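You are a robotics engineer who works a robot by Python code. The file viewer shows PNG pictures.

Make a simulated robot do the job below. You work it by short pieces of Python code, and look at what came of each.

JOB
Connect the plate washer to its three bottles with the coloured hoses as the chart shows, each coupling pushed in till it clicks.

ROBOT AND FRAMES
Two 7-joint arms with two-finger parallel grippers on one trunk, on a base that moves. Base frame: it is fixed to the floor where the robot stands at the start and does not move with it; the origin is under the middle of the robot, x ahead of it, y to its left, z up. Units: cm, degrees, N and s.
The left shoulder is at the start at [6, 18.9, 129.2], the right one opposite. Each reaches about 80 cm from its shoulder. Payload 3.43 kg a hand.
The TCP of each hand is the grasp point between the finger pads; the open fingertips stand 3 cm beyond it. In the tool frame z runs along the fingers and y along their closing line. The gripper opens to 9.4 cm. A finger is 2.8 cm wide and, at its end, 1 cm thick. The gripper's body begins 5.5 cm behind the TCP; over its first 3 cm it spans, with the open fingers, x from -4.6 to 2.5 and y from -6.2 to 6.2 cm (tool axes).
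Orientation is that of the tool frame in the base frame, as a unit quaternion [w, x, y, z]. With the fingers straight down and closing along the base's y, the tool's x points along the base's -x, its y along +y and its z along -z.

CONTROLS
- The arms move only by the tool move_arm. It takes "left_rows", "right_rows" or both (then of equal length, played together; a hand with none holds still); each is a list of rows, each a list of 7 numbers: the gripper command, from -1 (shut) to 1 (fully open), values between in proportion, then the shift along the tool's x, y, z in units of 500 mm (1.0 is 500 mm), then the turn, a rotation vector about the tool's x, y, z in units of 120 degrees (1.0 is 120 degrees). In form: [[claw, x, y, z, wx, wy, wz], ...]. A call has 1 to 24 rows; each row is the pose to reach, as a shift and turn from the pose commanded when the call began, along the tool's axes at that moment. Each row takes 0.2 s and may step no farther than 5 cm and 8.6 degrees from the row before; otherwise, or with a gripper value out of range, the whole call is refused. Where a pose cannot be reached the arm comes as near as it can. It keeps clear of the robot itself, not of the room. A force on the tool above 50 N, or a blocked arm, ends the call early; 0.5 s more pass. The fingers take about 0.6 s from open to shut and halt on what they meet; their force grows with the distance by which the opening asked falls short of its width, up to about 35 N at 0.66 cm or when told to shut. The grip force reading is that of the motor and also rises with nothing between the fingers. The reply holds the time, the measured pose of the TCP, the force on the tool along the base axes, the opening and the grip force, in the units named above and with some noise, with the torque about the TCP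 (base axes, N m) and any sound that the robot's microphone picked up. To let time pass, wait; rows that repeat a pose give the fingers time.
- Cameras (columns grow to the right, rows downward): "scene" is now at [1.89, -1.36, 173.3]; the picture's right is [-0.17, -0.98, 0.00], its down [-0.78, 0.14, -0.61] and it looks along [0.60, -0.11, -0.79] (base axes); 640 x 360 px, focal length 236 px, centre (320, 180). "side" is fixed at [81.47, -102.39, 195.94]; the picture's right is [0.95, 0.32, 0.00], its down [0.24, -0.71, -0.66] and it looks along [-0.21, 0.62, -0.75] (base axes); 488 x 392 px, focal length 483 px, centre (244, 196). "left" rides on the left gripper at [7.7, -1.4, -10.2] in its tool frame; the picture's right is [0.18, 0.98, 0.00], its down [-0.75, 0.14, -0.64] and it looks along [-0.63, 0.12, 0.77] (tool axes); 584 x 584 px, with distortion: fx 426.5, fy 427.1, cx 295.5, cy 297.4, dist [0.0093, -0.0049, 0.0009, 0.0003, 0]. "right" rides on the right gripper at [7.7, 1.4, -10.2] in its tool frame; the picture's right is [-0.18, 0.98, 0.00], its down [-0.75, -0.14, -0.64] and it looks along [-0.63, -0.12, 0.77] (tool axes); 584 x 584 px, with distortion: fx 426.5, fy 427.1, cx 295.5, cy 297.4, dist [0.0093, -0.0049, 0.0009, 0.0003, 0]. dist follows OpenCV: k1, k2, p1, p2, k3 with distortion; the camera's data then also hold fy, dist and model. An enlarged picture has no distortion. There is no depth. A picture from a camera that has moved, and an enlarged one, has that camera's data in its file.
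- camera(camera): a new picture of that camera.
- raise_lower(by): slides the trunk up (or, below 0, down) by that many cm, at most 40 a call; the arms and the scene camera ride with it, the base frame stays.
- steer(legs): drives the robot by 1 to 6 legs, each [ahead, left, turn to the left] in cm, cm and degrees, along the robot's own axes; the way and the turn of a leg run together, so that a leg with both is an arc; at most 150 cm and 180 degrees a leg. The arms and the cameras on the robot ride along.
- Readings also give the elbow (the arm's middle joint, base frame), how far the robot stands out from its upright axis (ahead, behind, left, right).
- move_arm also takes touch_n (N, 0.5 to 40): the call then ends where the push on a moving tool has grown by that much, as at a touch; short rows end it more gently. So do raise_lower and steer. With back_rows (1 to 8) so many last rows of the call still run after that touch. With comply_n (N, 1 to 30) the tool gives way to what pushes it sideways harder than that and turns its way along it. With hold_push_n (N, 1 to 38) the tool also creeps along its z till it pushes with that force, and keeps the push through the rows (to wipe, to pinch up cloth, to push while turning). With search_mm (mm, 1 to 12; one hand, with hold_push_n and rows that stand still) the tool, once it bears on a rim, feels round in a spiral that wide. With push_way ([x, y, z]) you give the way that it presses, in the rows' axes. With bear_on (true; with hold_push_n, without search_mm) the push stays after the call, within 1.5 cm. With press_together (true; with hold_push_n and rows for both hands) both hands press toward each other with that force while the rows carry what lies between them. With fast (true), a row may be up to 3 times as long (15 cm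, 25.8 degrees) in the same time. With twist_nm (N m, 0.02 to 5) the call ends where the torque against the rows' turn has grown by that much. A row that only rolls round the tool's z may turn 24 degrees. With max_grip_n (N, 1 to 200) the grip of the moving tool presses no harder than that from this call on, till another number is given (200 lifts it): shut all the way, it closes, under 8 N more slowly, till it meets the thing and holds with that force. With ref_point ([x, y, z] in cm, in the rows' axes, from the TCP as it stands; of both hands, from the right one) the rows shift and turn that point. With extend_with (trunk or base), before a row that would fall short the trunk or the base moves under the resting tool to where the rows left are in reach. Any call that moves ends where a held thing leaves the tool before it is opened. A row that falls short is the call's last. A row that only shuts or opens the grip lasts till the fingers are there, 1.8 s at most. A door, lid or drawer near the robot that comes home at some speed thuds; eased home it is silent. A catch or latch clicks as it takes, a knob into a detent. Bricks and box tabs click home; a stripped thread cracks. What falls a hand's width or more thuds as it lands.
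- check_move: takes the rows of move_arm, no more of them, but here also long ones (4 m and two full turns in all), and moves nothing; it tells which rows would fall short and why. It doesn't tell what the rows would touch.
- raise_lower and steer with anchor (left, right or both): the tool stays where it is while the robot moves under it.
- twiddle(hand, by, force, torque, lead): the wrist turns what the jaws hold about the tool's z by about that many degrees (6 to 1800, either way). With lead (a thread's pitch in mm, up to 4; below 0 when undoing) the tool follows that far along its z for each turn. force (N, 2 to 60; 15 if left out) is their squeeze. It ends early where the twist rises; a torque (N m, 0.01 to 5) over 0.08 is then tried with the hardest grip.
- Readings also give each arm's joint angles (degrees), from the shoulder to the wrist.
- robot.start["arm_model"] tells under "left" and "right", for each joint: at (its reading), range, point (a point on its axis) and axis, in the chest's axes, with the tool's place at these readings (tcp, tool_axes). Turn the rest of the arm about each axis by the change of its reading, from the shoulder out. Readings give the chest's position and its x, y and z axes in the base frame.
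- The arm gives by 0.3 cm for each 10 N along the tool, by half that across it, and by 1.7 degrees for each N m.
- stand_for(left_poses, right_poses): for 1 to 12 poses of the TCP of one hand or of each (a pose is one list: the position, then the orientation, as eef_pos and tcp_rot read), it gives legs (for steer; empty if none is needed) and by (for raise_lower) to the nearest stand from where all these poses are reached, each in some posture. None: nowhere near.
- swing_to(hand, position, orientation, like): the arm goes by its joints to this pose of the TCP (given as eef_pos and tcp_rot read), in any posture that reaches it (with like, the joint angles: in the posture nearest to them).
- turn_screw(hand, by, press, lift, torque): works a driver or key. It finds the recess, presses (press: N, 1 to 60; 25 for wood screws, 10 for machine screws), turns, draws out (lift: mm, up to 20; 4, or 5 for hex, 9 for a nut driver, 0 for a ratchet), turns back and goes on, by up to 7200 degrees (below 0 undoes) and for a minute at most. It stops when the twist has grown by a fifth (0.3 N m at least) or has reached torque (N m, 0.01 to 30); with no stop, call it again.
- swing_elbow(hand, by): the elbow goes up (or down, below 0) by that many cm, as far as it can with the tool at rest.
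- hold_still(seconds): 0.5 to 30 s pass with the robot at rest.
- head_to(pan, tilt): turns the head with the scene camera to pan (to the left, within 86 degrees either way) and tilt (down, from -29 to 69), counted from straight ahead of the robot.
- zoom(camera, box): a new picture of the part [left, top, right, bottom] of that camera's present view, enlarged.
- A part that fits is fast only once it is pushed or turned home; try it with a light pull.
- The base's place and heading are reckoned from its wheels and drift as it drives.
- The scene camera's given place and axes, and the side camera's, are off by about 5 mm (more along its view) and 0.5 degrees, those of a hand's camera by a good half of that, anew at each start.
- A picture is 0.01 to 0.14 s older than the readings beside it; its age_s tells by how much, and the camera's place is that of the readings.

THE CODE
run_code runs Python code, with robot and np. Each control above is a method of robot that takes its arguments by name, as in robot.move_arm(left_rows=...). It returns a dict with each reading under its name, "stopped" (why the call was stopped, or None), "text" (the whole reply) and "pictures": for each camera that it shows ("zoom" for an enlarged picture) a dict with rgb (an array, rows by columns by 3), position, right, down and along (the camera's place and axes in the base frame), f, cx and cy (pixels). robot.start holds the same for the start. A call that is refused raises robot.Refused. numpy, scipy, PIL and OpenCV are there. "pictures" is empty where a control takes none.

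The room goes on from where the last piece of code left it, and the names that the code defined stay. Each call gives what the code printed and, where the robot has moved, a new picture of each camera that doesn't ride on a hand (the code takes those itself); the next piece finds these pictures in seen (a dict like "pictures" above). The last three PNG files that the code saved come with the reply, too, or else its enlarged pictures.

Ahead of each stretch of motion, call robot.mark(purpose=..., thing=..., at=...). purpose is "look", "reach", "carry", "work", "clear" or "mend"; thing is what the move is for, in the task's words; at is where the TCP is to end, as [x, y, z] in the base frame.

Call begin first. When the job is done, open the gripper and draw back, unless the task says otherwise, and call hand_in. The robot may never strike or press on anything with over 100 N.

Request:
begin()

```text
The code runs in /workdir/runs/start0.
time: 0.0
left_eef_pos: [38.81, 33.04, 99.83]
left_tcp_rot: [-0.002, 0.001, 1.0, 0.0]
left_ft_force: [-0.5, -1.0, -0.9]
left_torque: [-0.01, 0.02, 0.0]
left_gripper_width: 9.41
left_gripper_force: 0.0
left_joint angles: [23.4, 35.8, 29.6, 99.1, 0.0, 15.5, -23.4]
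left_elbow: [29.19, 28.75, 145.25]
right_eef_pos: [18.26, -42.02, 121.37]
right_tcp_rot: [-0.001, -0.001, 1.0, 0.001]
right_ft_force: [-0.7, -0.5, -0.2]
right_torque: [0.01, 0.0, -0.05]
right_gripper_width: 9.44
right_gripper_force: 0.1
right_joint angles: [62.6, -1.5, 11.7, 128.7, 0.0, 41.0, -62.6]
right_elbow: [8.81, -23.88, 160.11]
trunk travel left (down, up): [-86.4, 12.6]
robot x, y, heading: [-0.1, 0.27, -0.2]
stands out: [44.0, 23.0, 39.3, 48.3]
chest position: [0.08, 0.02, 129.23]
chest axes: [[1.0, 0.0, -0.0009], [0.0, 1.0, 0.0], [0.0009, 0.0, 1.0]]
head pan, tilt: [-9.9, 52.3]
at 0 s; pictures: scene, side
```

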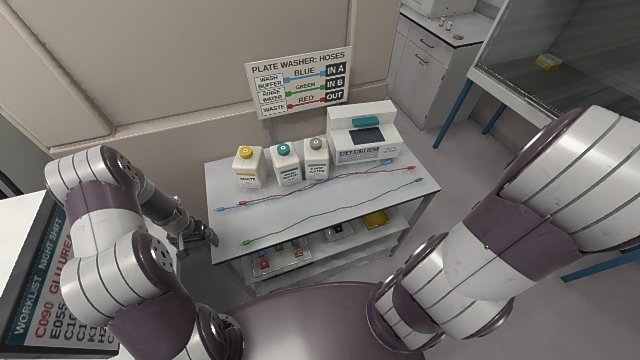

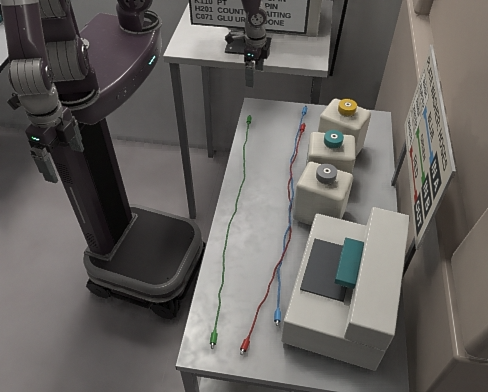

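```python
from PIL import Image
import cv2, json
def save(p,name):
    Image.fromarray(p['rgb']).save(name)
print(robot.start.keys())
print({k:(v if k!='rgb' else v.shape) for k,v in robot.start['pictures']['scene'].items()})
print(robot.start['arm_model'])
z1=robot.zoom(camera='scene',box=[230,30,370,130])['pictures']['zoom']; save(z1,'a.png')
z2=robot.zoom(camera='scene',box=[200,120,340,260])['pictures']['zoom']; save(z2,'b.png')
z3=robot.zoom(camera='scene',box=[310,90,450,230])['pictures']['zoom']; save(z3,'c.png')
print({k:(v if k!='rgb' else v.shape) for k,v in z3.items()})
```

```text
dict_keys(['stopped', 'text', 'time', 'left_eef_pos', 'left_tcp_rot', 'left_ft_force', 'left_torque', 'left_gripper_width', 'left_gripper_force', 'left_joint angles', 'left_elbow', 'right_eef_pos', 'right_tcp_rot', 'right_ft_force', 'right_torque', 'right_gripper_width', 'right_gripper_force', 'right_joint angles', 'right_elbow', 'trunk travel left (down, up)', 'robot x, y, heading', 'stands out', 'chest position', 'chest axes', 'head pan, tilt', 'pictures', 'arm_model'])
{'position': array([  1.89,  -1.36, 173.3 ]), 'right': array([-1.724e-01, -9.850e-01,  1.000e-04]), 'down': array([-0.7794,  0.1363, -0.6115]), 'along': array([ 0.6023, -0.1055, -0.7913]), 'f': 235.6, 'cx': 320.0, 'cy': 180.0, 'age_s': 0.03, 'rgb': (360, 640, 3)}
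{'left': {'at': [23.38, 35.79, 29.64, 99.08, 0.01, 15.49, -23.39], 'range': [[-129.0, 129.0], [-18.0, 155.0], [-26.0, 95.0], [2.0, 147.0], [-164.0, 164.0], [-115.0, 55.0], [-172.0, 172.0]], 'point': [[5.89, 18.89, -9.96], [5.88, 18.89, 0.04], [14.39, 22.57, 12.93], [28.97, 28.88, 16.39], [34.16, 31.12, 8.98], [38.69, 33.07, -8.74], [38.69, 33.07, -15.74]], 'axis': [[-0.0009, 0.0, 1.0], [-0.3968, 0.9179, -0.0004], [-0.3968, 0.9179, -0.0004], [-0.3968, 0.9179, -0.0004], [-0.246, -0.1059, 0.9635], [-0.397, 0.9178, -0.0004], [-0.0009, 0.0001, 1.0]], 'slides': [False, False, False, False, False, False, False], 'tcp': [38.71, 33.06, -29.24], 'tool_axes': [[-1.0, 0.0001, -0.0009], [0.0001, 1.0, -0.0001], [0.0009, -0.0001, -1.0]]}, 'right': {'at': [62.56, -1.46, 11.71, 128.73, -0.01, 41.01, -62.56], 'range': [[-129.0, 129.0], [-18.0, 155.0], [-26.0, 95.0], [2.0, 147.0], [-164.0, 164.0], [-115.0, 55.0], [-172.0, 172.0]], 'point': [[5.89, -18.88, -9.95], [5.88, -18.88, 0.05], [5.68, -18.52, 15.92], [8.54, -24.05, 30.92], [12.37, -31.42, 26.67], [17.95, -42.13, 12.8], [17.95, -42.13, 5.8]], 'axis': [[0.0009, 0.0, -1.0], [0.8875, 0.4608, 0.0008], [0.8875, 0.4608, 0.0008], [0.8875, 0.4608, 0.0008], [0.3031, -0.5825, -0.7542], [0.8875, 0.4609, 0.0007], [0.0008, -0.0001, -1.0]], 'slides': [False, False, False, False, False, False, False], 'tcp': [17.96, -42.13, -7.7], 'tool_axes': [[-1.0, 0.0, -0.0008], [0.0, 1.0, -0.0001], [0.0008, -0.0001, -1.0]]}}
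{'position': array([  1.89,  -1.36, 173.3 ]), 'right': array([-1.724e-01, -9.850e-01,  1.000e-04]), 'down': array([-0.7794,  0.1363, -0.6115]), 'along': array([ 0.6023, -0.1055, -0.7913]), 'f': 605.7, 'cx': 165.7, 'cy': 231.4, 'age_s': 0.03, 'rgb': (360, 640, 3)}
at 0 s; pictures: a.png, b.png, c.png
```

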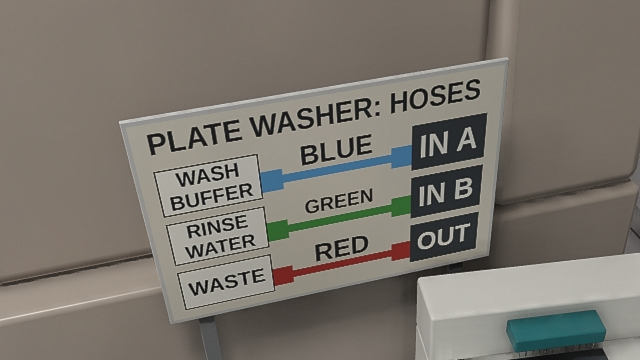

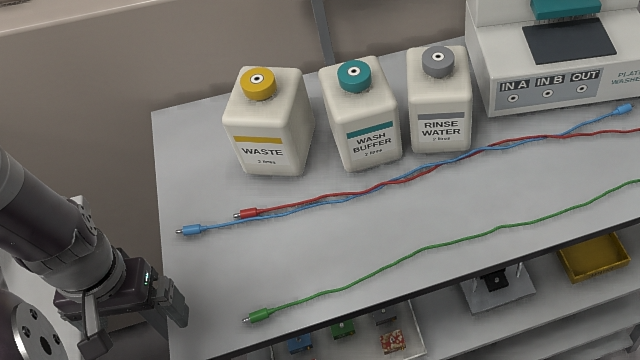

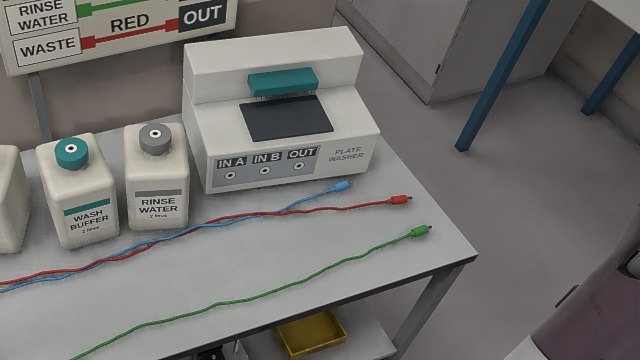

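```python
def Z(cam,cx,cy,w,h=None):
    if h is None:
        h = w*360/640 if cam=='scene' else (w*392/488 if cam=='side' else w)
    return robot.zoom(camera=cam,box=[cx-w/2,cy-h/2,cx+w/2,cy+h/2])['pictures']['zoom']
def save(p,name,s=1):
    im=Image.fromarray(p['rgb'])
    if s!=1: im=im.resize((int(im.width*s),int(im.height*s)),Image.BICUBIC)
    im.save(name)
def saveN(ps,name,cols=2):
    ims=[p['rgb'] if isinstance(p,dict) else p for p in ps]
    h=max(i.shape[0] for i in ims); w=max(i.shape[1] for i in ims)
    rows=(len(ims)+cols-1)//cols
    out=np.zeros((h*rows,w*cols,3),np.uint8)
    for k,i in enumerate(ims):
        out[(k//cols)*h:(k//cols)*h+i.shape[0],(k%cols)*w:(k%cols)*w+i.shape[1]]=i
    Image.fromarray(out).save(name)
S={}
S['ports']=Z('scene',365,158,80)
S['rends']=Z('scene',400,172,80)
S['caps']=Z('scene',280,150,106)
S['lends']=Z('scene',235,222,106)
saveN([S['ports'],S['rends'],S['caps'],S['lends']],'a.png')
D={}
D['rends']=Z('side',245,330,90)
D['lends']=Z('side',280,125,90)
D['caps']=Z('side',335,140,110)
D['washer']=Z('side',320,290,180)
saveN([D['rends'],D['lends'],D['caps'],D['washer']],'b.png')
for k,v in {**S}.items(): print(k,v['rgb'].shape,v['f'],v['cx'],v['cy'])
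for k,v in {**D}.items(): print(k,v['rgb'].shape,v['f'],v['cx'],v['cy'])
```

```text
ports (360, 640, 3) 1884.4 -40.0 356.0
rends (360, 640, 3) 1884.4 -320.0 244.0
caps (360, 640, 3) 1422.2 561.5 361.1
lends (360, 640, 3) 1422.2 833.2 -73.6
rends (392, 488, 3) 2619.4 238.6 -530.6
lends (392, 488, 3) 2619.4 48.8 581.0
caps (392, 488, 3) 2142.2 -159.5 444.3
washer (392, 488, 3) 1309.6 38.0 -58.8
at 0 s; pictures: a.png, b.png
```

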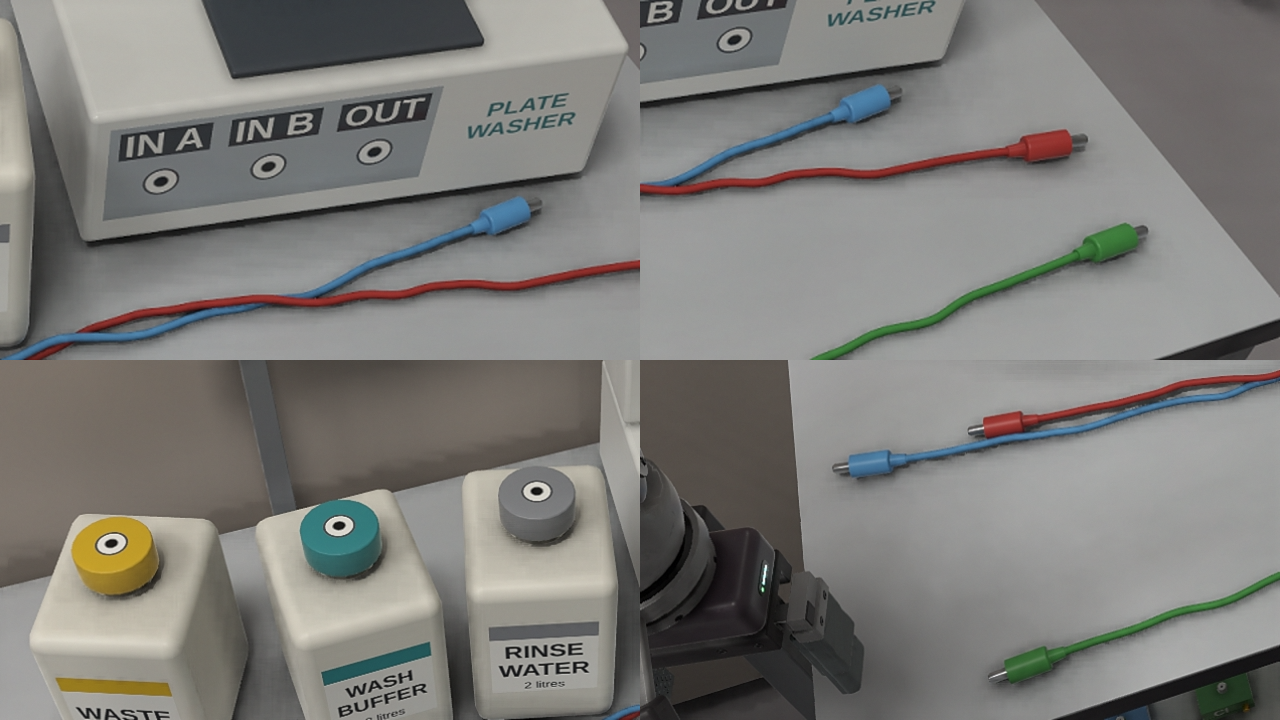

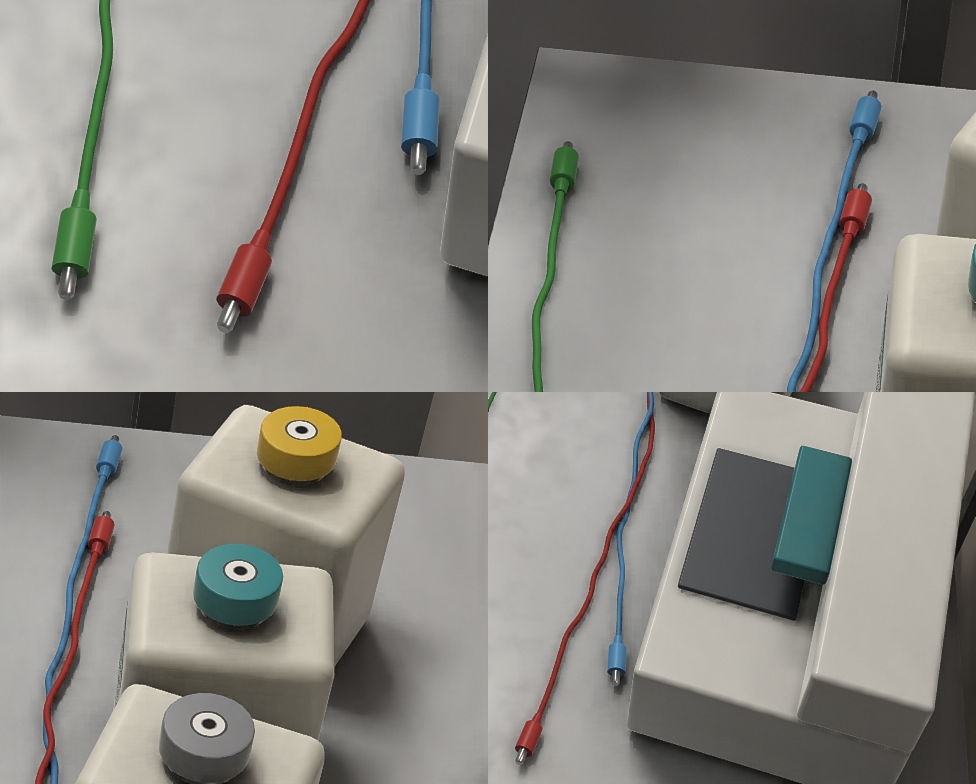

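```python
from scipy.spatial.transform import Rotation as Rot
np.set_printoptions(precision=2,suppress=True,linewidth=160)
def ray(p,u,v):
    if 'dist' in p and p.get('dist') is not None:
        K=np.array([[p['f'],0,p['cx']],[0,p.get('fy',p['f']),p['cy']],[0,0,1]])
        x,y=cv2.undistortPoints(np.array([[[u,v]]],float),K,np.array(p['dist'],float))[0,0]
    else:
        x=(u-p['cx'])/p['f']; y=(v-p['cy'])/p['f']
    d=np.array(p['right'])*x+np.array(p['down'])*y+np.array(p['along'])
    return np.array(p['position'],float),d/np.linalg.norm(d)
def tri(*obs):
    A=np.zeros((3,3));b=np.zeros(3);R=[ray(*o) for o in obs]
    for o,d in R:
        M=np.eye(3)-np.outer(d,d);A+=M;b+=M@o
    x=np.linalg.solve(A,b)
    return x,[round(float(np.linalg.norm(np.cross(x-o,d))),2) for o,d in R]
def onz(p,u,v,z):
    o,d=ray(p,u,v);return o+d*(z-o[2])/d[2]
def onplane(p,u,v,p0,n):
    o,d=ray(p,u,v);return o+d*np.dot(np.array(p0)-o,n)/np.dot(d,n)
def proj(p,X):
    X=np.array(X,float)-np.array(p['position'])
    c=np.array([X@p['right'],X@p['down'],X@p['along']])
    if p.get('dist') is not None:
        K=np.array([[p['f'],0,p['cx']],[0,p.get('fy',p['f']),p['cy']],[0,0,1]])
        return cv2.projectPoints(c.reshape(1,3),np.zeros(3),np.zeros(3),K,np.array(p['dist'],float))[0][0,0]
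    return np.array([p['cx']+p['f']*c[0]/c[2],p['cy']+p['f']*c[1]/c[2]])
P={}
for n,a,b in [
 ('waste',(S['caps'],111.5,183.5),(D['caps'],301,37.5)),
 ('buffer',(S['caps'],339,165.5),(D['caps'],240.5,178.5)),
 ('rinse',(S['caps'],536.5,131),(D['caps'],208.5,331.5)),
 ('gR tip',(S['rends'],507,231),(D['rends'],66,294)),
 ('gR mid',(S['rends'],471,243),(D['rends'],75,240)),
 ('gR back',(S['rends'],436,255),(D['rends'],83,190)),
 ('rR tip',(S['rends'],447,141),(D['rends'],226,328)),
 ('rR mid',(S['rends'],408,146),(D['rends'],245,277)),
 ('rR back',(S['rends'],369,151),(D['rends'],263,230)),
 ('bR tip',(S['rends'],261,93),(D['rends'],418,170)),
 ('bR mid',(S['rends'],226,104),(D['rends'],421,120)),
 ('bR back',(S['rends'],192,116),(D['rends'],424,74)),
 ('gL tip',(S['lends'],349,319),(D['lends'],568,142)),
 ('gL mid',(S['lends'],388,306),(D['lends'],565,167)),
 ('gL back',(S['lends'],427,292),(D['lends'],561,192)),
 ('rL tip',(S['lends'],328,72),(D['lends'],375,184)),
 ('rL mid',(S['lends'],364,65),(D['lends'],368,208)),
 ('rL back',(S['lends'],399,59),(D['lends'],362,233)),
 ('bL tip',(S['lends'],193,109),(D['lends'],385,92)),
 ('bL mid',(S['lends'],230,103),(D['lends'],377,116)),
 ('bL back',(S['lends'],266,98),(D['lends'],370,141)),
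 ]:
    P[n],e=tri(a,b);print(n,P[n],e)
sc=robot.start['pictures']['scene'];sd=robot.start['pictures']['side']
print(tri((sc,441,189),(sd,176,366)),tri((sc,211.5,264),(sd,244,97.5)))
print('washer front right bottom',tri((S['ports'],583,174),(D['washer'],141,339)))
print('washer front right top',tri((S['ports'],627,47),(D['washer'],146,281)))
```

```text
waste [ 73.64  16.7  105.46] [0.15, 0.15]
buffer [ 72.69   1.57 105.43] [0.1, 0.1]
rinse [ 73.68 -12.15 105.39] [0.04, 0.04]
gR tip [ 59.38 -59.82  88.04] [0.18, 0.18]
gR mid [ 58.88 -57.41  88.06] [0.2, 0.2]
gR back [ 58.39 -55.1   88.06] [0.22, 0.22]
rR tip [ 66.34 -59.14  88.18] [0.12, 0.12]
rR mid [ 66.38 -56.71  88.16] [0.12, 0.12]
rR back [ 66.45 -54.35  88.06] [0.16, 0.16]
bR tip [ 72.   -49.59  88.14] [0.06, 0.06]
bR mid [ 71.48 -47.19  88.14] [0.09, 0.09]
bR back [ 70.97 -44.89  88.05] [0.1, 0.1]
gL tip [59.93 33.24 76.77] [13.46, 13.46]
gL mid [60.26 30.24 77.17] [13.43, 13.43]
gL back [60.57 27.2  77.67] [13.36, 13.36]
rL tip [59.99 24.39 88.48] [0.12, 0.12]
rL mid [60.13 21.93 88.54] [0.15, 0.15]
rL back [60.31 19.57 88.46] [0.19, 0.19]
bL tip [58.41 33.31 88.66] [0.11, 0.11]
bL mid [58.5  30.87 88.58] [0.1, 0.1]
bL back [58.64 28.55 88.36] [0.1, 0.1]
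(array([ 52.97, -65.91,  86.85]), [0.36, 0.36]) (array([35.96, 32.11, 87.85]), [0.15, 0.15])
washer front right bottom (array([ 74.31, -53.29,  87.78]), [0.07, 0.07])
washer front right top (array([ 74.18, -53.12,  98.4 ]), [0.24, 0.24])
at 0 s; pictures: none, as the robot has not moved
```

```python
for n,a,b in [('gL tip',(S['lends'],349,319),(D['lends'],80,142)),
 ('gL mid',(S['lends'],388,306),(D['lends'],77,167)),
 ('gL back',(S['lends'],427,292),(D['lends'],73,192))]:
    P[n],e=tri(a,b);print(n,P[n],e)
a=onz(S['ports'],88,241,87.7);b=onz(S['ports'],583,174,87.7);print(a,b)
print(onz(S['ports'],92,121,98.4),onz(S['ports'],627,47,98.4))
t=(a-b)/np.linalg.norm(a-b);n=np.array([t[1],-t[0],0]);print(n,np.degrees(np.arctan2(n[1],n[0])))
for k,(u,v) in dict(A=(161,181.5),B=(268,166.5),O=(374.5,151.5)).items():
    P[k]=onplane(S['ports'],u,v,a,n);print(k,P[k])
S['m1']=Z('scene',270,197,80);S['m2']=Z('scene',330,180,80)
D['m1']=Z('side',295,165,90);D['m2']=Z('side',288,235,90)
saveN([S['m1'],S['m2'],D['m1'],D['m2']],'a.png')
L=robot.camera(camera='left')['pictures']['left'];R=robot.camera(camera='right')['pictures']['right']
print({k:v for k,v in L.items() if k!='rgb'})
saveN([L,R],'b.png')
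save(Z('side',100,100,240),'c.png',2)
```

```text
gL tip [41.24 22.26 88.64] [0.04, 0.04]
gL mid [41.77 19.95 88.52] [0.08, 0.08]
gL back [42.29 17.55 88.54] [0.09, 0.09]
[ 74.34 -21.88  87.7 ] [ 74.44 -53.3   87.7 ]
[ 73.9  -21.42  98.4 ] [ 74.42 -53.01  98.4 ]
[1. 0. 0.] 0.18104412068905326
A [ 74.35 -26.01  92.16]
B [ 74.37 -32.49  92.23]
O [ 74.39 -39.01  92.31]
{'position': array([ 31.34,  31.4 , 110.01]), 'right': array([-0.18,  0.98,  0.  ]), 'down': array([0.76, 0.14, 0.64]), 'along': array([ 0.63,  0.12, -0.77]), 'f': 426.5, 'cx': 295.5, 'cy': 297.4, 'fy': 427.1, 'dist': array([ 0.01, -0.  ,  0.  ,  0.  ,  0.  ]), 'model': 'radial', 'age_s': 0.055}
Traceback (most recent call last):
  File "code4", line 17, in <module>
    save(Z('side',100,100,240),'c.png',2)
         ~^^^^^^^^^^^^^^^^^^^^
  File "code2", line 5, in Z
    return robot.zoom(camera=cam,box=[cx-w/2,cy-h/2,cx+w/2,cy+h/2])['pictures']['zoom']
           ~~~~~~~~~~^^^^^^^^^^^^^^^^^^^^^^^^^^^^^^^^^^^^^^^^^^^^^^
Refused: -20.0 is not a number from 0 to 488
at 0 s; pictures: a.png, b.png
```

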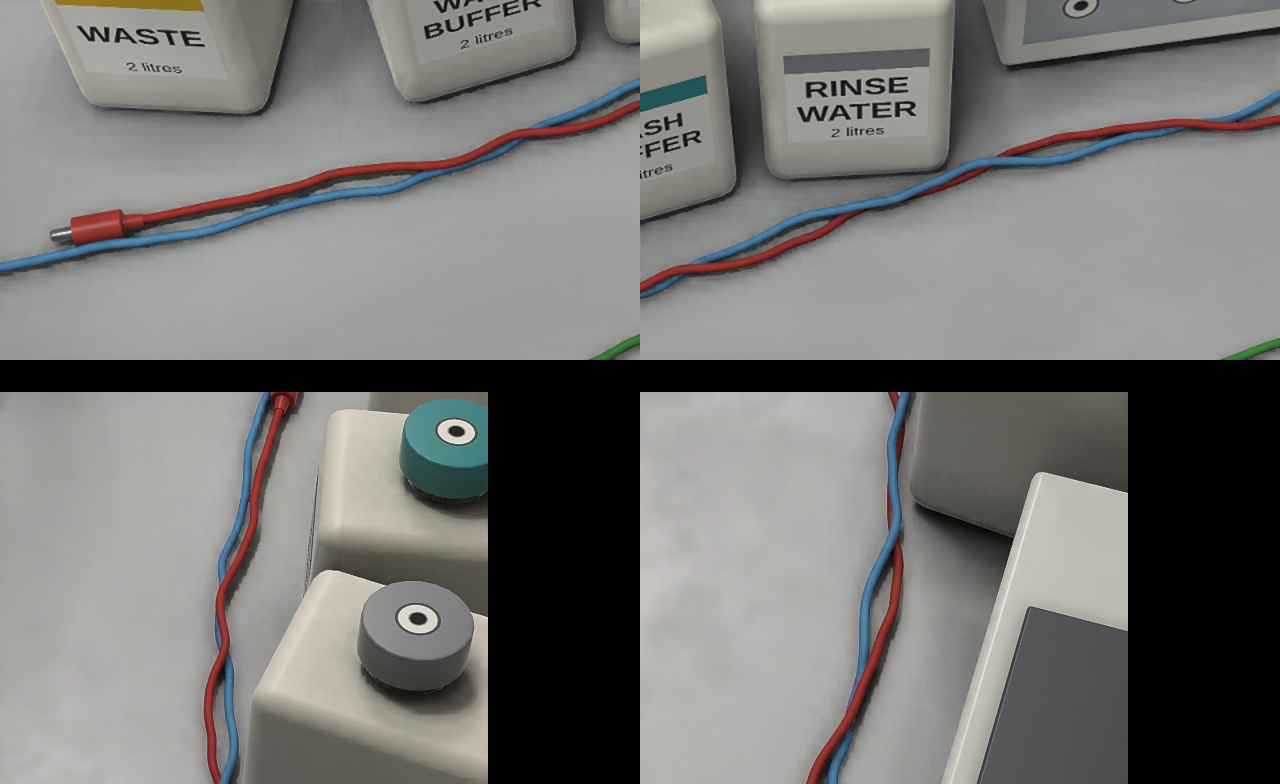

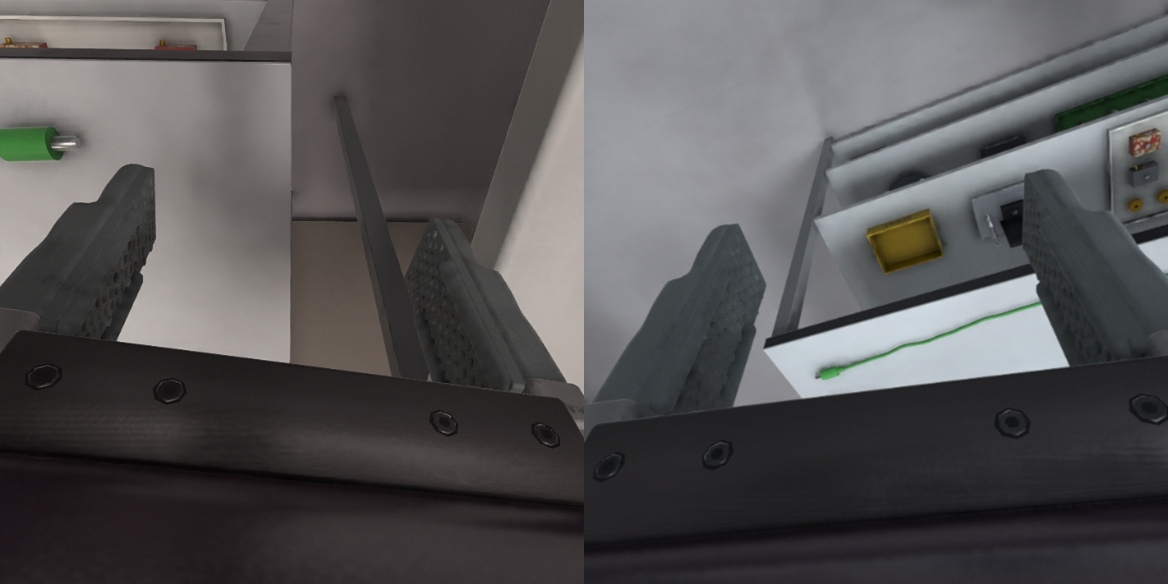

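```python
S['x1']=Z('scene',292,192,40);S['x2']=Z('scene',325,179,40);S['x3']=Z('scene',360,173,40);S['lg']=Z('scene',200,236,70)
saveN([S['x1'],S['x2'],S['x3'],S['lg']],'a.png')
D['rg']=Z('side',60,145,110);D['lg']=Z('side',252,52,100);D['base']=Z('side',145,265,160)
saveN([cv2.resize(D['rg']['rgb'],None,fx=1.5,fy=1.5,interpolation=cv2.INTER_CUBIC),cv2.resize(D['lg']['rgb'],None,fx=1.5,fy=1.5,interpolation=cv2.INTER_CUBIC)],'b.png')
im=np.array(Image.open('b.png')).astype(float);Image.fromarray((255*(im/255)**0.6).astype(np.uint8)).save('b.png')
save(D['base'],'c.png')
```

```text
at 0 s; pictures: a.png, b.png, c.png
```

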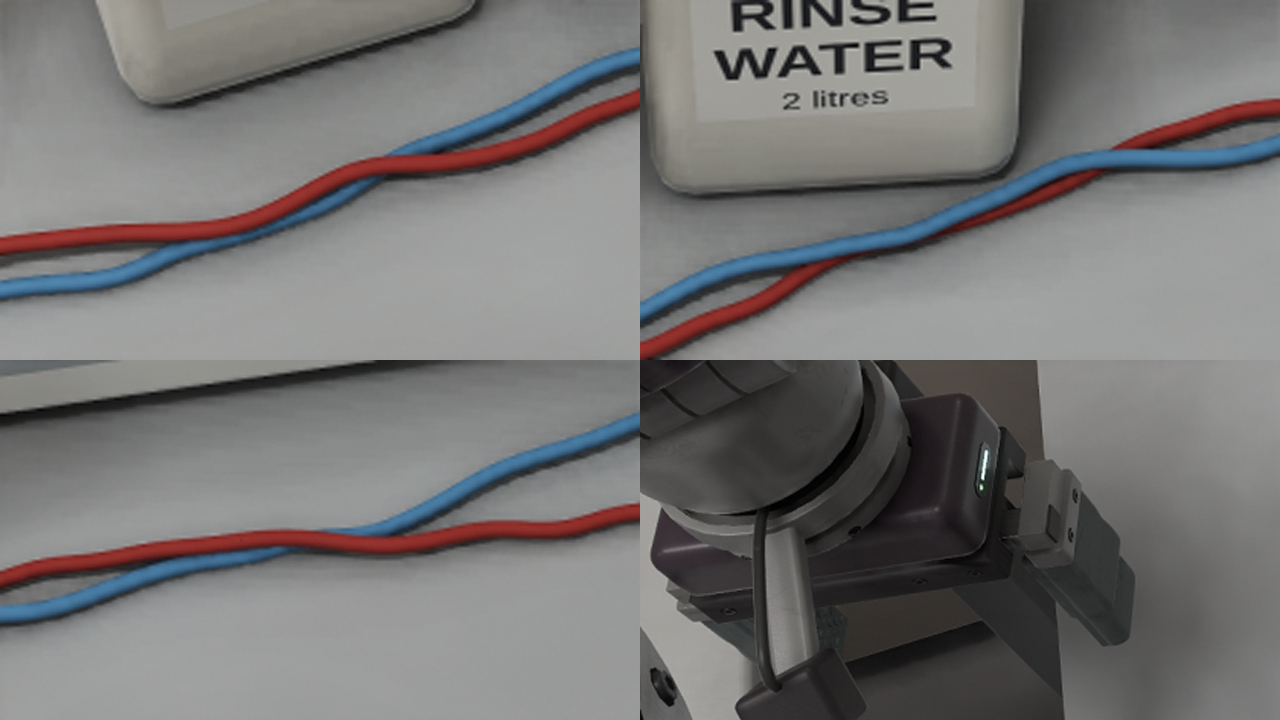

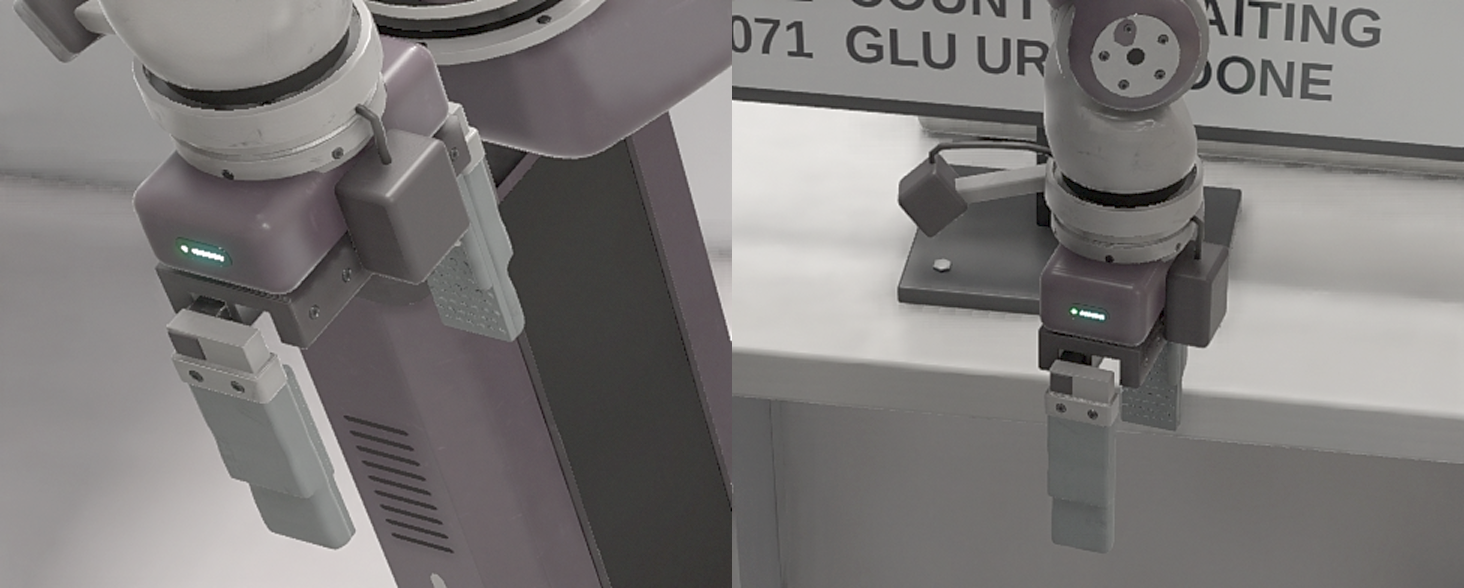

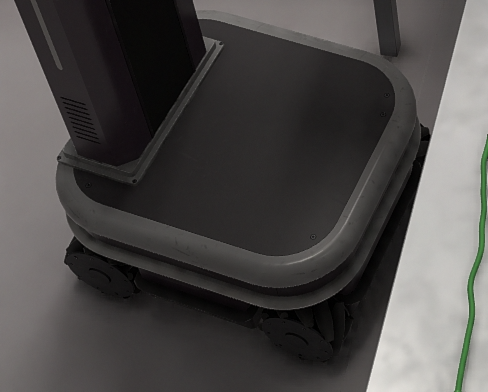

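```python
from scipy.optimize import least_squares
AM=robot.start['arm_model']
def fk(hand,q,pts=False):
    m=AM[hand];Rm=np.eye(3);t=np.zeros(3);out=[]
    for i in range(7):
        p=np.array(m['point'][i]);a=np.array(m['axis'][i]);a/=np.linalg.norm(a)
        out.append(Rm@p+t)
        Ri=Rot.from_rotvec(a*np.radians(q[i]-m['at'][i])).as_matrix()
        t=Rm@(p-Ri@p)+t;Rm=Rm@Ri
    T=Rm@np.array(m['tcp'])+t;RR=Rm@np.array(m['tool_axes']).T
    return (T,RR,out) if pts else (T,RR)
def ik(hand,pos,Rm,stand,q0):
    x,y,h,zc=stand;Rb=Rot.from_euler('z',h,degrees=True).as_matrix()
    p=Rb.T@(np.array(pos)-[x,y,zc]);Rt=Rb.T@Rm
    rg=np.array(AM[hand]['range']);q0=np.clip(q0,rg[:,0]+.1,rg[:,1]-.1)
    def f(q):
        T,RR=fk(hand,q)
        return np.r_[T-p,20*Rot.from_matrix(Rt.T@RR).as_rotvec(),0.002*(q-q0)]
    s=least_squares(f,q0,bounds=(rg[:,0],rg[:,1]))
    return s.x,np.linalg.norm(s.fun[:6])
def unit(v):v=np.array(v,float);return v/np.linalg.norm(v)
UP=np.array([0,0,1.])
def toolR(p,a,th):
    # p: pin direction, a: approach direction square to it, th: pitch of the fingers toward the pin
    p=unit(p);a=np.array(a,float);a=unit(a-p*(a@p));c,s=np.cos(np.radians(th)),np.sin(np.radians(th))
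    z=c*a+s*p;x=-(c*p-s*a);return np.c_[x,np.cross(z,x),z]
def hd(d):return np.array([np.cos(np.radians(d)),np.sin(np.radians(d)),0])
for stand in [(10,-12,9.8,129.2),(10,-12,9.8,121),(9,-6,9.8,121)]:
  print(stand)
  for hand,ks in [('left',['gL','bL','rL']),('right',['bR','gR','rR'])]:
    for k,tg in zip(ks,['rinse','buffer','waste'] if hand=='left' else 'ABO'):
        p=P[k+' tip']-P[k+' back'];p[2]=0
        Rg=toolR(p,-UP,20);T=P[k+' mid']-2.7*Rg[:,2]
        q,e=ik(hand,T,Rg,stand,np.array(AM[hand]['at']));print(' ',k,q.round(0),round(e,2))
        if hand=='left':
            for yaw in(-70,-45):
                R2=toolR(-UP,hd(yaw),20);q,e=ik(hand,P[tg]+1.4*UP-2.7*R2[:,2],R2,stand,q);print('      ',tg,yaw,q.round(0),round(e,2))
        else:
            R2=toolR([1,0,0],-UP,20);q,e=ik(hand,P[tg]-[1.4,0,0]-2.7*R2[:,2],R2,stand,q);print('      ',tg,q.round(0),round(e,2))
print('base corner',onz(D['base'],325,362,0),onz(D['base'],345,270,22),onz(D['base'],418,120,22))
print('side table',tri((sc,51,188),(sd,329,71)))
```

```text
(10, -12, 9.8, 129.2)
  gL [ -1.  57.  22. 105.  84. -20.  11.] 0.0
       rinse -70 [-11.  68.  17.  50.  90.  55.  48.] 2.25
       rinse -45 [-15.  54.  33.  62. 126.  48.  26.] 0.0
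  bL [  9.  77.   4.  67. 141. -32. -72.] 0.01
       buffer -70 [  2.  76. -12.  77.  84.  55.  41.] 5.17
       buffer -45 [  2.  49.  45.  51. 106.  55.  35.] 0.01
  rL [ -2.  77.   5.  67. 144. -35. -63.] 0.01
       waste -70 [ 15.  78. -12.  70.  75.  55.  44.] 8.68
       waste -45 [16. 59. 29. 50. 90. 55. 45.] 2.74
  bR [ 21.  86.  -3.  58. 147. -35. -87.] 0.01
       A [   5.   75.   -9.   88.  164.   -6. -160.] 0.05
  gR [ 37.  74.   0.  87. 108. -16. -60.] 0.01
       B [ 13.  74.  -7.  88.  12.   6. -16.] 0.02
  rR [ 32.  85.  -3.  60. 146. -35. -83.] 0.01
       O [ 21.  75.  -8.  85.  26.   9. -36.] 0.02
(10, -12, 9.8, 121)
  gL [ -1.  46.  14. 118. 100. -20.  -6.] 0.0
       rinse -70 [-11.  69. -11.  75.  89.  55.  51.] 2.26
       rinse -45 [-15.  59.  -5.  94. 126.  47.  28.] 0.0
  bL [  9.  64.   6.  75. 145. -35. -76.] 0.01
       buffer -70 [  2.  65. -12.  84.  82.  55.  46.] 5.39
       buffer -45 [  2.  47.  20.  79. 106.  55.  35.] 0.01
  rL [ -2.  63.   7.  75. 147. -38. -67.] 0.01
       waste -70 [ 14.  67. -12.  76.  75.  55.  49.] 9.11
       waste -45 [ 16.  66. -12.  84.  90.  55.  46.] 2.74
  bR [ 21.  72.  -2.  68. 149. -37. -89.] 0.01
       A [   5.   64.  -12.   97.  164.  -11. -160.] 0.51
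  gR [ 37.  61.   0.  96. 122. -18. -75.] 0.01
       B [13. 61. -6. 93.  6. 12. -9.] 0.01
  rR [ 32.  71.  -1.  70. 148. -37. -86.] 0.01
       O [ 21.  61.  -5.  90.  16.  15. -26.] 0.01
(9, -6, 9.8, 121)
  gL [-12.  47.  13. 118. 113. -21.  -9.] 0.01
       rinse -70 [-16.  74. -10.  65.  90.  55.  56.] 0.88
       rinse -45 [-22.  60.  -2.  86. 131.  42.  28.] 0.0
  bL [  1.  62.   7.  77. 145. -36. -70.] 0.01
       buffer -70 [ -4.  67. -12.  80.  85.  55.  49.] 4.03
       buffer -45 [ -6.  60.  -7.  95. 115.  52.  31.] 0.0
  rL [ -9.  63.   7.  73. 149. -42. -62.] 0.01
       waste -70 [  9.  68. -12.  76.  77.  55.  50.] 7.67
       waste -45 [11. 42. 43. 47. 90. 55. 53.] 1.33
  bR [  27.   78.   -4.   58.  153.  -41. -100.] 0.01
       A [  11.   65.  -12.   95.  164.  -11. -165.] 1.33
  gR [ 43.  66.  -1.  85. 138. -21. -97.] 0.01
       B [ 21.  63.  -7.  88.  13.  16. -23.] 0.01
  rR [ 37.  79.  -5.  56. 154. -44. -98.] 0.01
       O [ 28.  65.  -6.  82.  17.  21. -34.] 0.01
base corner [ 19.42 -18.8    0.  ] [ 23.36 -15.05  22.  ] [23.34 11.11 22.  ]
side table (array([62.4 , 72.61, 95.81]), [14.86, 14.86])
at 0 s; pictures: none, as the robot has not moved
```

```python
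from scipy.spatial.transform import Slerp
def ikpath(hand,q,poses,stand,n=8):
    x,y,h,zc=stand;Rb=Rot.from_euler('z',h,degrees=True).as_matrix()
    T,RR=fk(hand,q);T=Rb@T+[x,y,zc];RR=Rb@RR;em=0;j6=[]
    for T2,R2 in poses:
        sl=Slerp([0,1],Rot.from_matrix([RR,R2]))
        for s in np.linspace(0,1,n+1)[1:]:
            q,e=ik(hand,T+(T2-T)*s,sl(s).as_matrix(),stand,q);em=max(em,e);j6.append(q[5])
        T,RR=T2,R2
    return q,round(em,2),round(min(j6)),round(max(j6))
for stand in [(10,-12,9.8,129.2),(9,-10,0,129.2),(10,-8,9.8,129.2)]:
  print(stand)
  for hand,ks in [('left',['gL','bL','rL']),('right',['bR','gR','rR'])]:
    th=30 if hand=='left' else 10
    for k,tg,yaw in zip(ks,['rinse','buffer','waste'] if hand=='left' else 'ABO',[-45,-35,-20]):
        p=P[k+' tip']-P[k+' back'];p[2]=0
        Rg=toolR(p,-UP,th);T=P[k+' mid']-2.7*Rg[:,2]
        r=ikpath(hand,np.array(AM[hand]['at']),[(T,Rg)],stand);q=r[0];print(' ',k,q.round(0),r[1:])
        if hand=='left':
            R2=toolR(-UP,hd(yaw),th);r=ikpath(hand,q,[(P[tg]+1.4*UP-2.7*R2[:,2],R2)],stand);print('      ',tg,yaw,r[0].round(0),r[1:])
        else:
            R2=toolR([1,0,0],-UP,th);r=ikpath(hand,q,[(P[tg]-[1.4,0,0]-2.7*R2[:,2],R2)],stand);print('      ',tg,r[0].round(0),r[1:])
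```

```text
(10, -12, 9.8, 129.2)
  gL [ -8.  26.  94.  40. -52.  39. 147.] (np.float64(0.0), 10, 39)
       rinse -45 [-17.  42.  78.   2.  84.  33.  76.] (np.float64(0.0), 27, 33)
  bL [  4.  64.  49.  27. -45.  44. 113.] (np.float64(0.0), 12, 44)
       buffer -35 [-3. 31. 86. 11. 91. 36. 65.] (np.float64(0.0), 34, 40)
  rL [ -7.  66.  46.  27. -41.  50. 120.] (np.float64(0.0), 12, 50)
       waste -20 [11. 35. 86.  4. 86. 34. 71.] (np.float64(0.0), 30, 43)
  bR [ 25.  85.   5.  46. -14.  41.  73.] (np.float64(0.0), 20, 41)
       A [ 6. 69. 10. 64. -2. 27.  5.] (np.float64(0.0), 26, 37)
  gR [ 41.  64.  23.  66. -20.  21.  65.] (np.float64(0.0), 14, 32)
       B [13. 68. 13. 62.  1. 27. -4.] (np.float64(0.0), 18, 27)
  rR [ 36.  82.   6.  48. -14.  40.  76.] (np.float64(0.0), 21, 40)
       O [ 20.  70.  10.  61.   4.  29. -14.] (np.float64(0.0), 27, 36)
(9, -10, 0, 129.2)
  gL [ -1.  22.  95.  47. -54.  37. 153.] (np.float64(0.0), 10, 37)
       rinse -45 [-9. 36. 87.  2. 88. 31. 73.] (np.float64(0.0), 23, 31)
  bL [ 13.  57.  59.  27. -47.  42. 117.] (np.float64(0.0), 12, 42)
       buffer -35 [ 6. 24. 95. 12. 94. 35. 62.] (np.float64(0.0), 31, 38)
  rL [  2.  59.  55.  28. -43.  48. 124.] (np.float64(0.0), 12, 48)
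       waste -20 [20. 27. 95.  5. 90. 34. 67.] (np.float64(0.0), 27, 41)
  bR [ 15. 105. -12.  27. -11.  55.  69.] (np.float64(0.82), 21, 55)
       A [-3. 83. -5. 55. -1. 37.  4.] (np.float64(0.0), 35, 47)
  gR [ 30.  74.  13.  58. -15.  29.  62.] (np.float64(0.0), 17, 32)
       B [ 4. 79.  4. 49.  1. 38. -5.] (np.float64(0.0), 26, 38)
  rR [ 25. 103. -12.  30. -11.  55.  73.] (np.float64(0.38), 22, 55)
       O [ 11.  87.  -8.  51.   3.  40. -13.] (np.float64(0.0), 37, 48)
(10, -8, 9.8, 129.2)
  gL [-15.  26.  93.  41. -47.  41. 150.] (np.float64(0.0), 10, 41)
       rinse -45 [-21.  44.  76.   2.  85.  29.  78.] (np.float64(0.0), 28, 35)
  bL [ -0.  62.  52.  27. -44.  45. 117.] (np.float64(0.0), 12, 45)
       buffer -35 [-8. 31. 91.  4. 90. 31. 69.] (np.float64(0.0), 31, 41)
  rL [-11.  66.  47.  27. -39.  52. 123.] (np.float64(0.0), 12, 52)
       waste -20 [ 6. 32. 92.  2. 89. 30. 71.] (np.float64(0.0), 28, 44)
  bR [ 29.  89.   1.  40. -12.  45.  67.] (np.float64(0.0), 21, 45)
       A [10. 69. 10. 65.  0. 26. -1.] (np.float64(0.0), 26, 39)
  gR [ 45.  70.  16.  63. -16.  25.  57.] (np.float64(0.0), 16, 33)
       B [ 18.  69.  11.  62.   3.  28. -10.] (np.float64(0.0), 20, 28)
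  rR [ 40.  90.   1.  40. -12.  46.  70.] (np.float64(0.0), 22, 46)
       O [ 25.  73.   7.  59.   5.  31. -19.] (np.float64(0.0), 30, 41)
at 0 s; pictures: none, as the robot has not moved
```

```python
robot.mark(purpose='reach',thing='hoses on the bench',at=[36.2,-50.8,121.4])
r=robot.steer(legs=[[9.9,-13.4,10]]);print(r['text']);last=r
S2={}
sc2=robot.camera(camera='scene')['pictures']['scene']
for k,X,w in [('ports',P['B'],90),('rends',[67,-52,88],100),('caps',P['buffer'],130),('lends',[52,24,88],130)]:
    u,v=proj(sc2,X);S2[k]=Z('scene',u,v,w)
saveN(list(S2.values()),'a.png')
```

```text
time: 2.0
left_eef_pos: [43.56, 26.67, 99.78]
left_tcp_rot: [0.0, -0.088, 0.996, 0.0]
left_ft_force: [0.7, 0.1, 0.3]
left_torque: [0.0, -0.02, -0.03]
left_gripper_width: 9.41
left_gripper_force: 0.0
left_joint angles: [23.4, 35.8, 29.6, 99.1, -0.1, 15.6, -23.3]
left_elbow: [34.53, 20.72, 145.65]
right_eef_pos: [36.3, -50.91, 121.38]
right_tcp_rot: [-0.001, -0.087, 0.996, 0.0]
right_ft_force: [0.1, -1.1, 1.2]
right_torque: [0.02, 0.03, 0.01]
right_gripper_width: 9.44
right_gripper_force: 0.0
right_joint angles: [62.5, -1.4, 11.7, 128.7, -0.1, 41.1, -62.4]
right_elbow: [23.89, -35.03, 160.04]
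trunk travel left (down, up): [-86.4, 12.6]
robot x, y, heading: [11.14, -12.8, 9.8]
stands out: [44.0, 24.7, 39.2, 48.4]
chest position: [11.08, -12.61, 129.17]
chest axes: [[0.9846, 0.1749, -0.0011], [-0.1749, 0.9846, 0.0003], [0.0011, -0.0001, 1.0]]
head pan, tilt: [-9.9, 52.3]
at 2 s; pictures: scene, side, a.png
```

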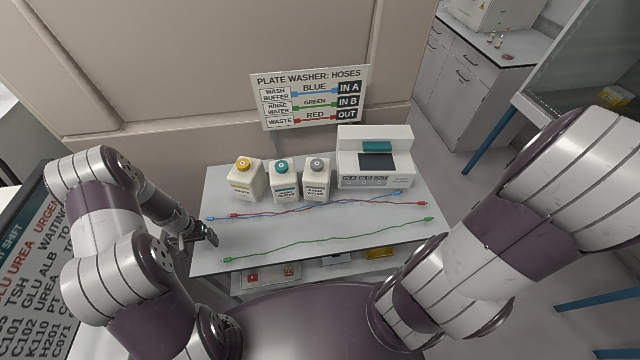

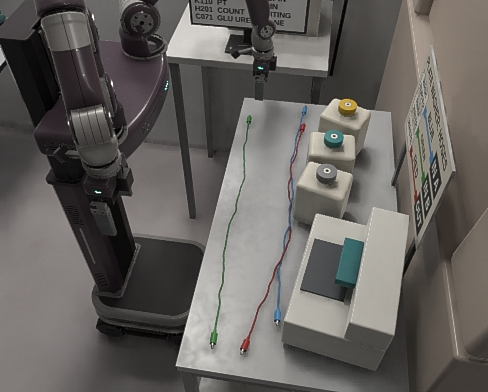

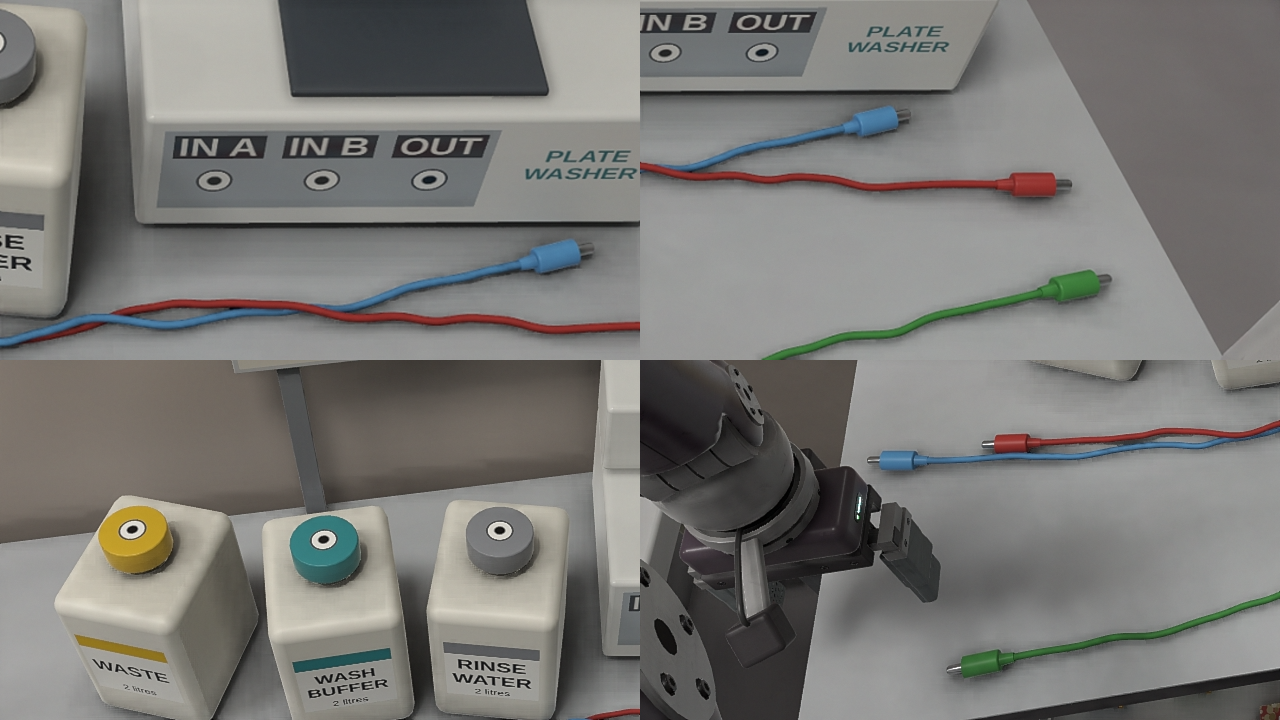

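```python
from scipy.interpolate import PchipInterpolator, CubicSpline
def q2R(q):return Rot.from_quat([q[1],q[2],q[3],q[0]]).as_matrix()
def R2q(Rm):x,y,z,w=Rot.from_matrix(Rm).as_quat();return [w,x,y,z]
def pose(h,r=None):r=r or last;return np.array(r[h+'_eef_pos'],float),q2R(r[h+'_tcp_rot'])
CMD={h:pose(h) for h in('left','right')};G={'left':1.,'right':1.}
def gw(w):return float(np.clip(w/9.4*2-1,-1,1))
def mkrows(h,wps,g=None,v=3.5,w=7.,n=None,ease=True,gspan=(0,1),hold=0):
    T0,R0=CMD[h]
    X=np.array([np.zeros(6)]+[np.r_[R0.T@(np.array(T)-T0),Rot.from_matrix(R0.T@Rm).as_rotvec(degrees=True)] for T,Rm in wps])
    d=np.diff(X,axis=0);c=np.maximum(np.maximum(np.linalg.norm(d[:,:3],axis=1)/v,np.linalg.norm(d[:,3:],axis=1)/w),1e-3)
    s=np.r_[0,np.cumsum(c)];f=PchipInterpolator(s/s[-1],X)
    N=n or max(1,int(np.ceil(s[-1]*(1.25 if ease else 1))))
    N=min(N,24-hold)
    while True:
        t=np.linspace(0,1,N+1);u=0.5*t+0.5*(3*t**2-2*t**3) if ease else t
        Y=f(u);dd=np.diff(Y,axis=0)
        if np.linalg.norm(dd[:,:3],axis=1).max()<4.95 and np.linalg.norm(dd[:,3:],axis=1).max()<8.5:break
        N+=1
    g1=G[h] if g is None else g
    gs=G[h]+(g1-G[h])*np.clip((t-gspan[0])/max(gspan[1]-gspan[0],1e-6),0,1)
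    rows=[[float(gs[i])]+(Y[i,:3]/50).tolist()+(Y[i,3:]/120).tolist() for i in range(1,N+1)]
    return rows+[rows[-1]]*hold
def rep(r,h):
    T,Rm=pose(h,r)
    print('t',r['time'],h,'pos',T,'err',T-CMD[h][0],'ang',Rot.from_matrix(Rm@CMD[h][1].T).as_rotvec(degrees=True),'F',r[h+'_ft_force'],'tq',r[h+'_torque'],'w',r[h+'_gripper_width'],'gf',r[h+'_gripper_force'],'\n  q',r[h+'_joint angles'],'stopped',r['stopped'],{k:v for k,v in r.items() if k not in robot.start})
def go(h,wps,g=None,kw={},**k):
    global last
    rows=mkrows(h,wps,g,**k)
    r=robot.move_arm(**{h+'_rows':rows},**kw);last=r
    if g is not None:G[h]=g
    CMD[h]=(np.array(wps[-1][0],float),wps[-1][1]);rep(r,h)
    if r['stopped'] or 'hold_push_n' in kw:CMD[h]=pose(h,r)
    return r
def chk(h,wps,**k):print(robot.check_move(**{h+'_rows':mkrows(h,wps,**k)})['text'])
def cam(h):return robot.camera(camera=h)['pictures'][h]
for n,a in [('bR tip',(S2['rends'],270,115)),('bR mid',(S2['rends'],237,122)),('bR back',(S2['rends'],203,128))]:
    print(n,onz(*a,88.1),P[n])
for k,uv,duv in [('waste',(132,169.5),(301,37.5)),('buffer',(323.5,179.5),(240.5,178.5)),('rinse',(499,170.5),(208.5,331.5))]:
    print(k,tri((S2['caps'],*uv),(D['caps'],*duv)),P[k])
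for k,uv in dict(A=(214,180.5),B=(321.5,180.3),O=(429,180)).items():print(k,onplane(S2['ports'],*uv,P[k],[1,0,0]),P[k])
pb=hd(-77.6)
ab=-UP*np.cos(np.radians(15))+hd(12.4)*np.sin(np.radians(15))
Rb=toolR(pb,ab,12);print(Rb)
T1=P['bR mid']-14*ab+[-0.5,1,0];print(T1)
chk('right',[(T1,Rb)])
```

```text
bR tip [ 72.18 -49.75  88.1 ] [ 72.   -49.59  88.14]
bR mid [ 71.59 -47.37  88.1 ] [ 71.48 -47.19  88.14]
bR back [ 71.09 -44.96  88.1 ] [ 70.97 -44.89  88.05]
waste (array([ 73.67,  16.41, 105.69]), [0.13, 0.13]) [ 73.64  16.7  105.46]
buffer (array([ 72.71,   1.34, 105.61]), [0.11, 0.11]) [ 72.69   1.57 105.43]
rinse (array([ 73.69, -12.31, 105.53]), [0.06, 0.06]) [ 73.68 -12.15 105.39]
A [ 74.35 -26.06  92.2 ] [ 74.35 -26.01  92.16]
B [ 74.37 -32.58  92.21] [ 74.37 -32.49  92.23]
O [ 74.39 -39.1   92.23] [ 74.39 -39.01  92.31]
[[-0.16  0.94  0.29]
 [ 0.97  0.21 -0.15]
 [-0.2   0.26 -0.94]]
[ 67.44 -46.97 101.67]
every row is in reach
at 2 s; pictures: scene, side
```

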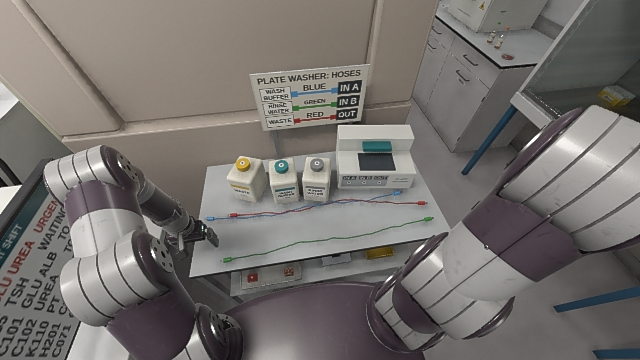

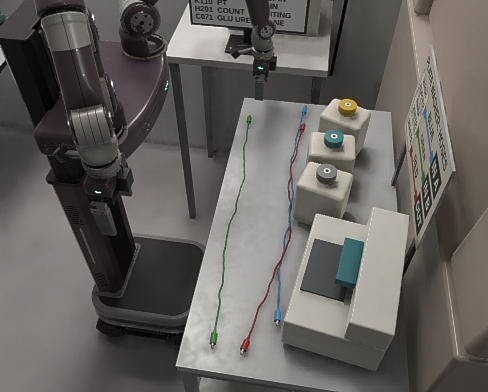

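```python
robot.mark(purpose='reach',thing='blue hose coupling (washer end)',at=[70.5,-47,90.6])
go('right',[(T1,Rb)],g=gw(3.2))
H1=cam('right');save(H1,'a.png',2)
u,v=proj(sd,T1+[0,0,-2]);D1=Z('side',u,v,110);save(D1,'b.png',2)
```

```text
t 5.9 right pos [ 67.37 -47.08 101.52] err [-0.07 -0.11 -0.15] ang [0.01 0.14 0.37] F [0.4, -0.2, 0.1] tq [-0.02, 0.01, -0.04] w 3.19 gf 0.1 
  q [28.8, 49.5, 13.7, 89.5, -17.7, 8.7, 77.2] stopped None {"right joints allow a turn about the tool's z of": [100.0, -250.0]}
at 6 s; pictures: scene, side, a.png, b.png
```

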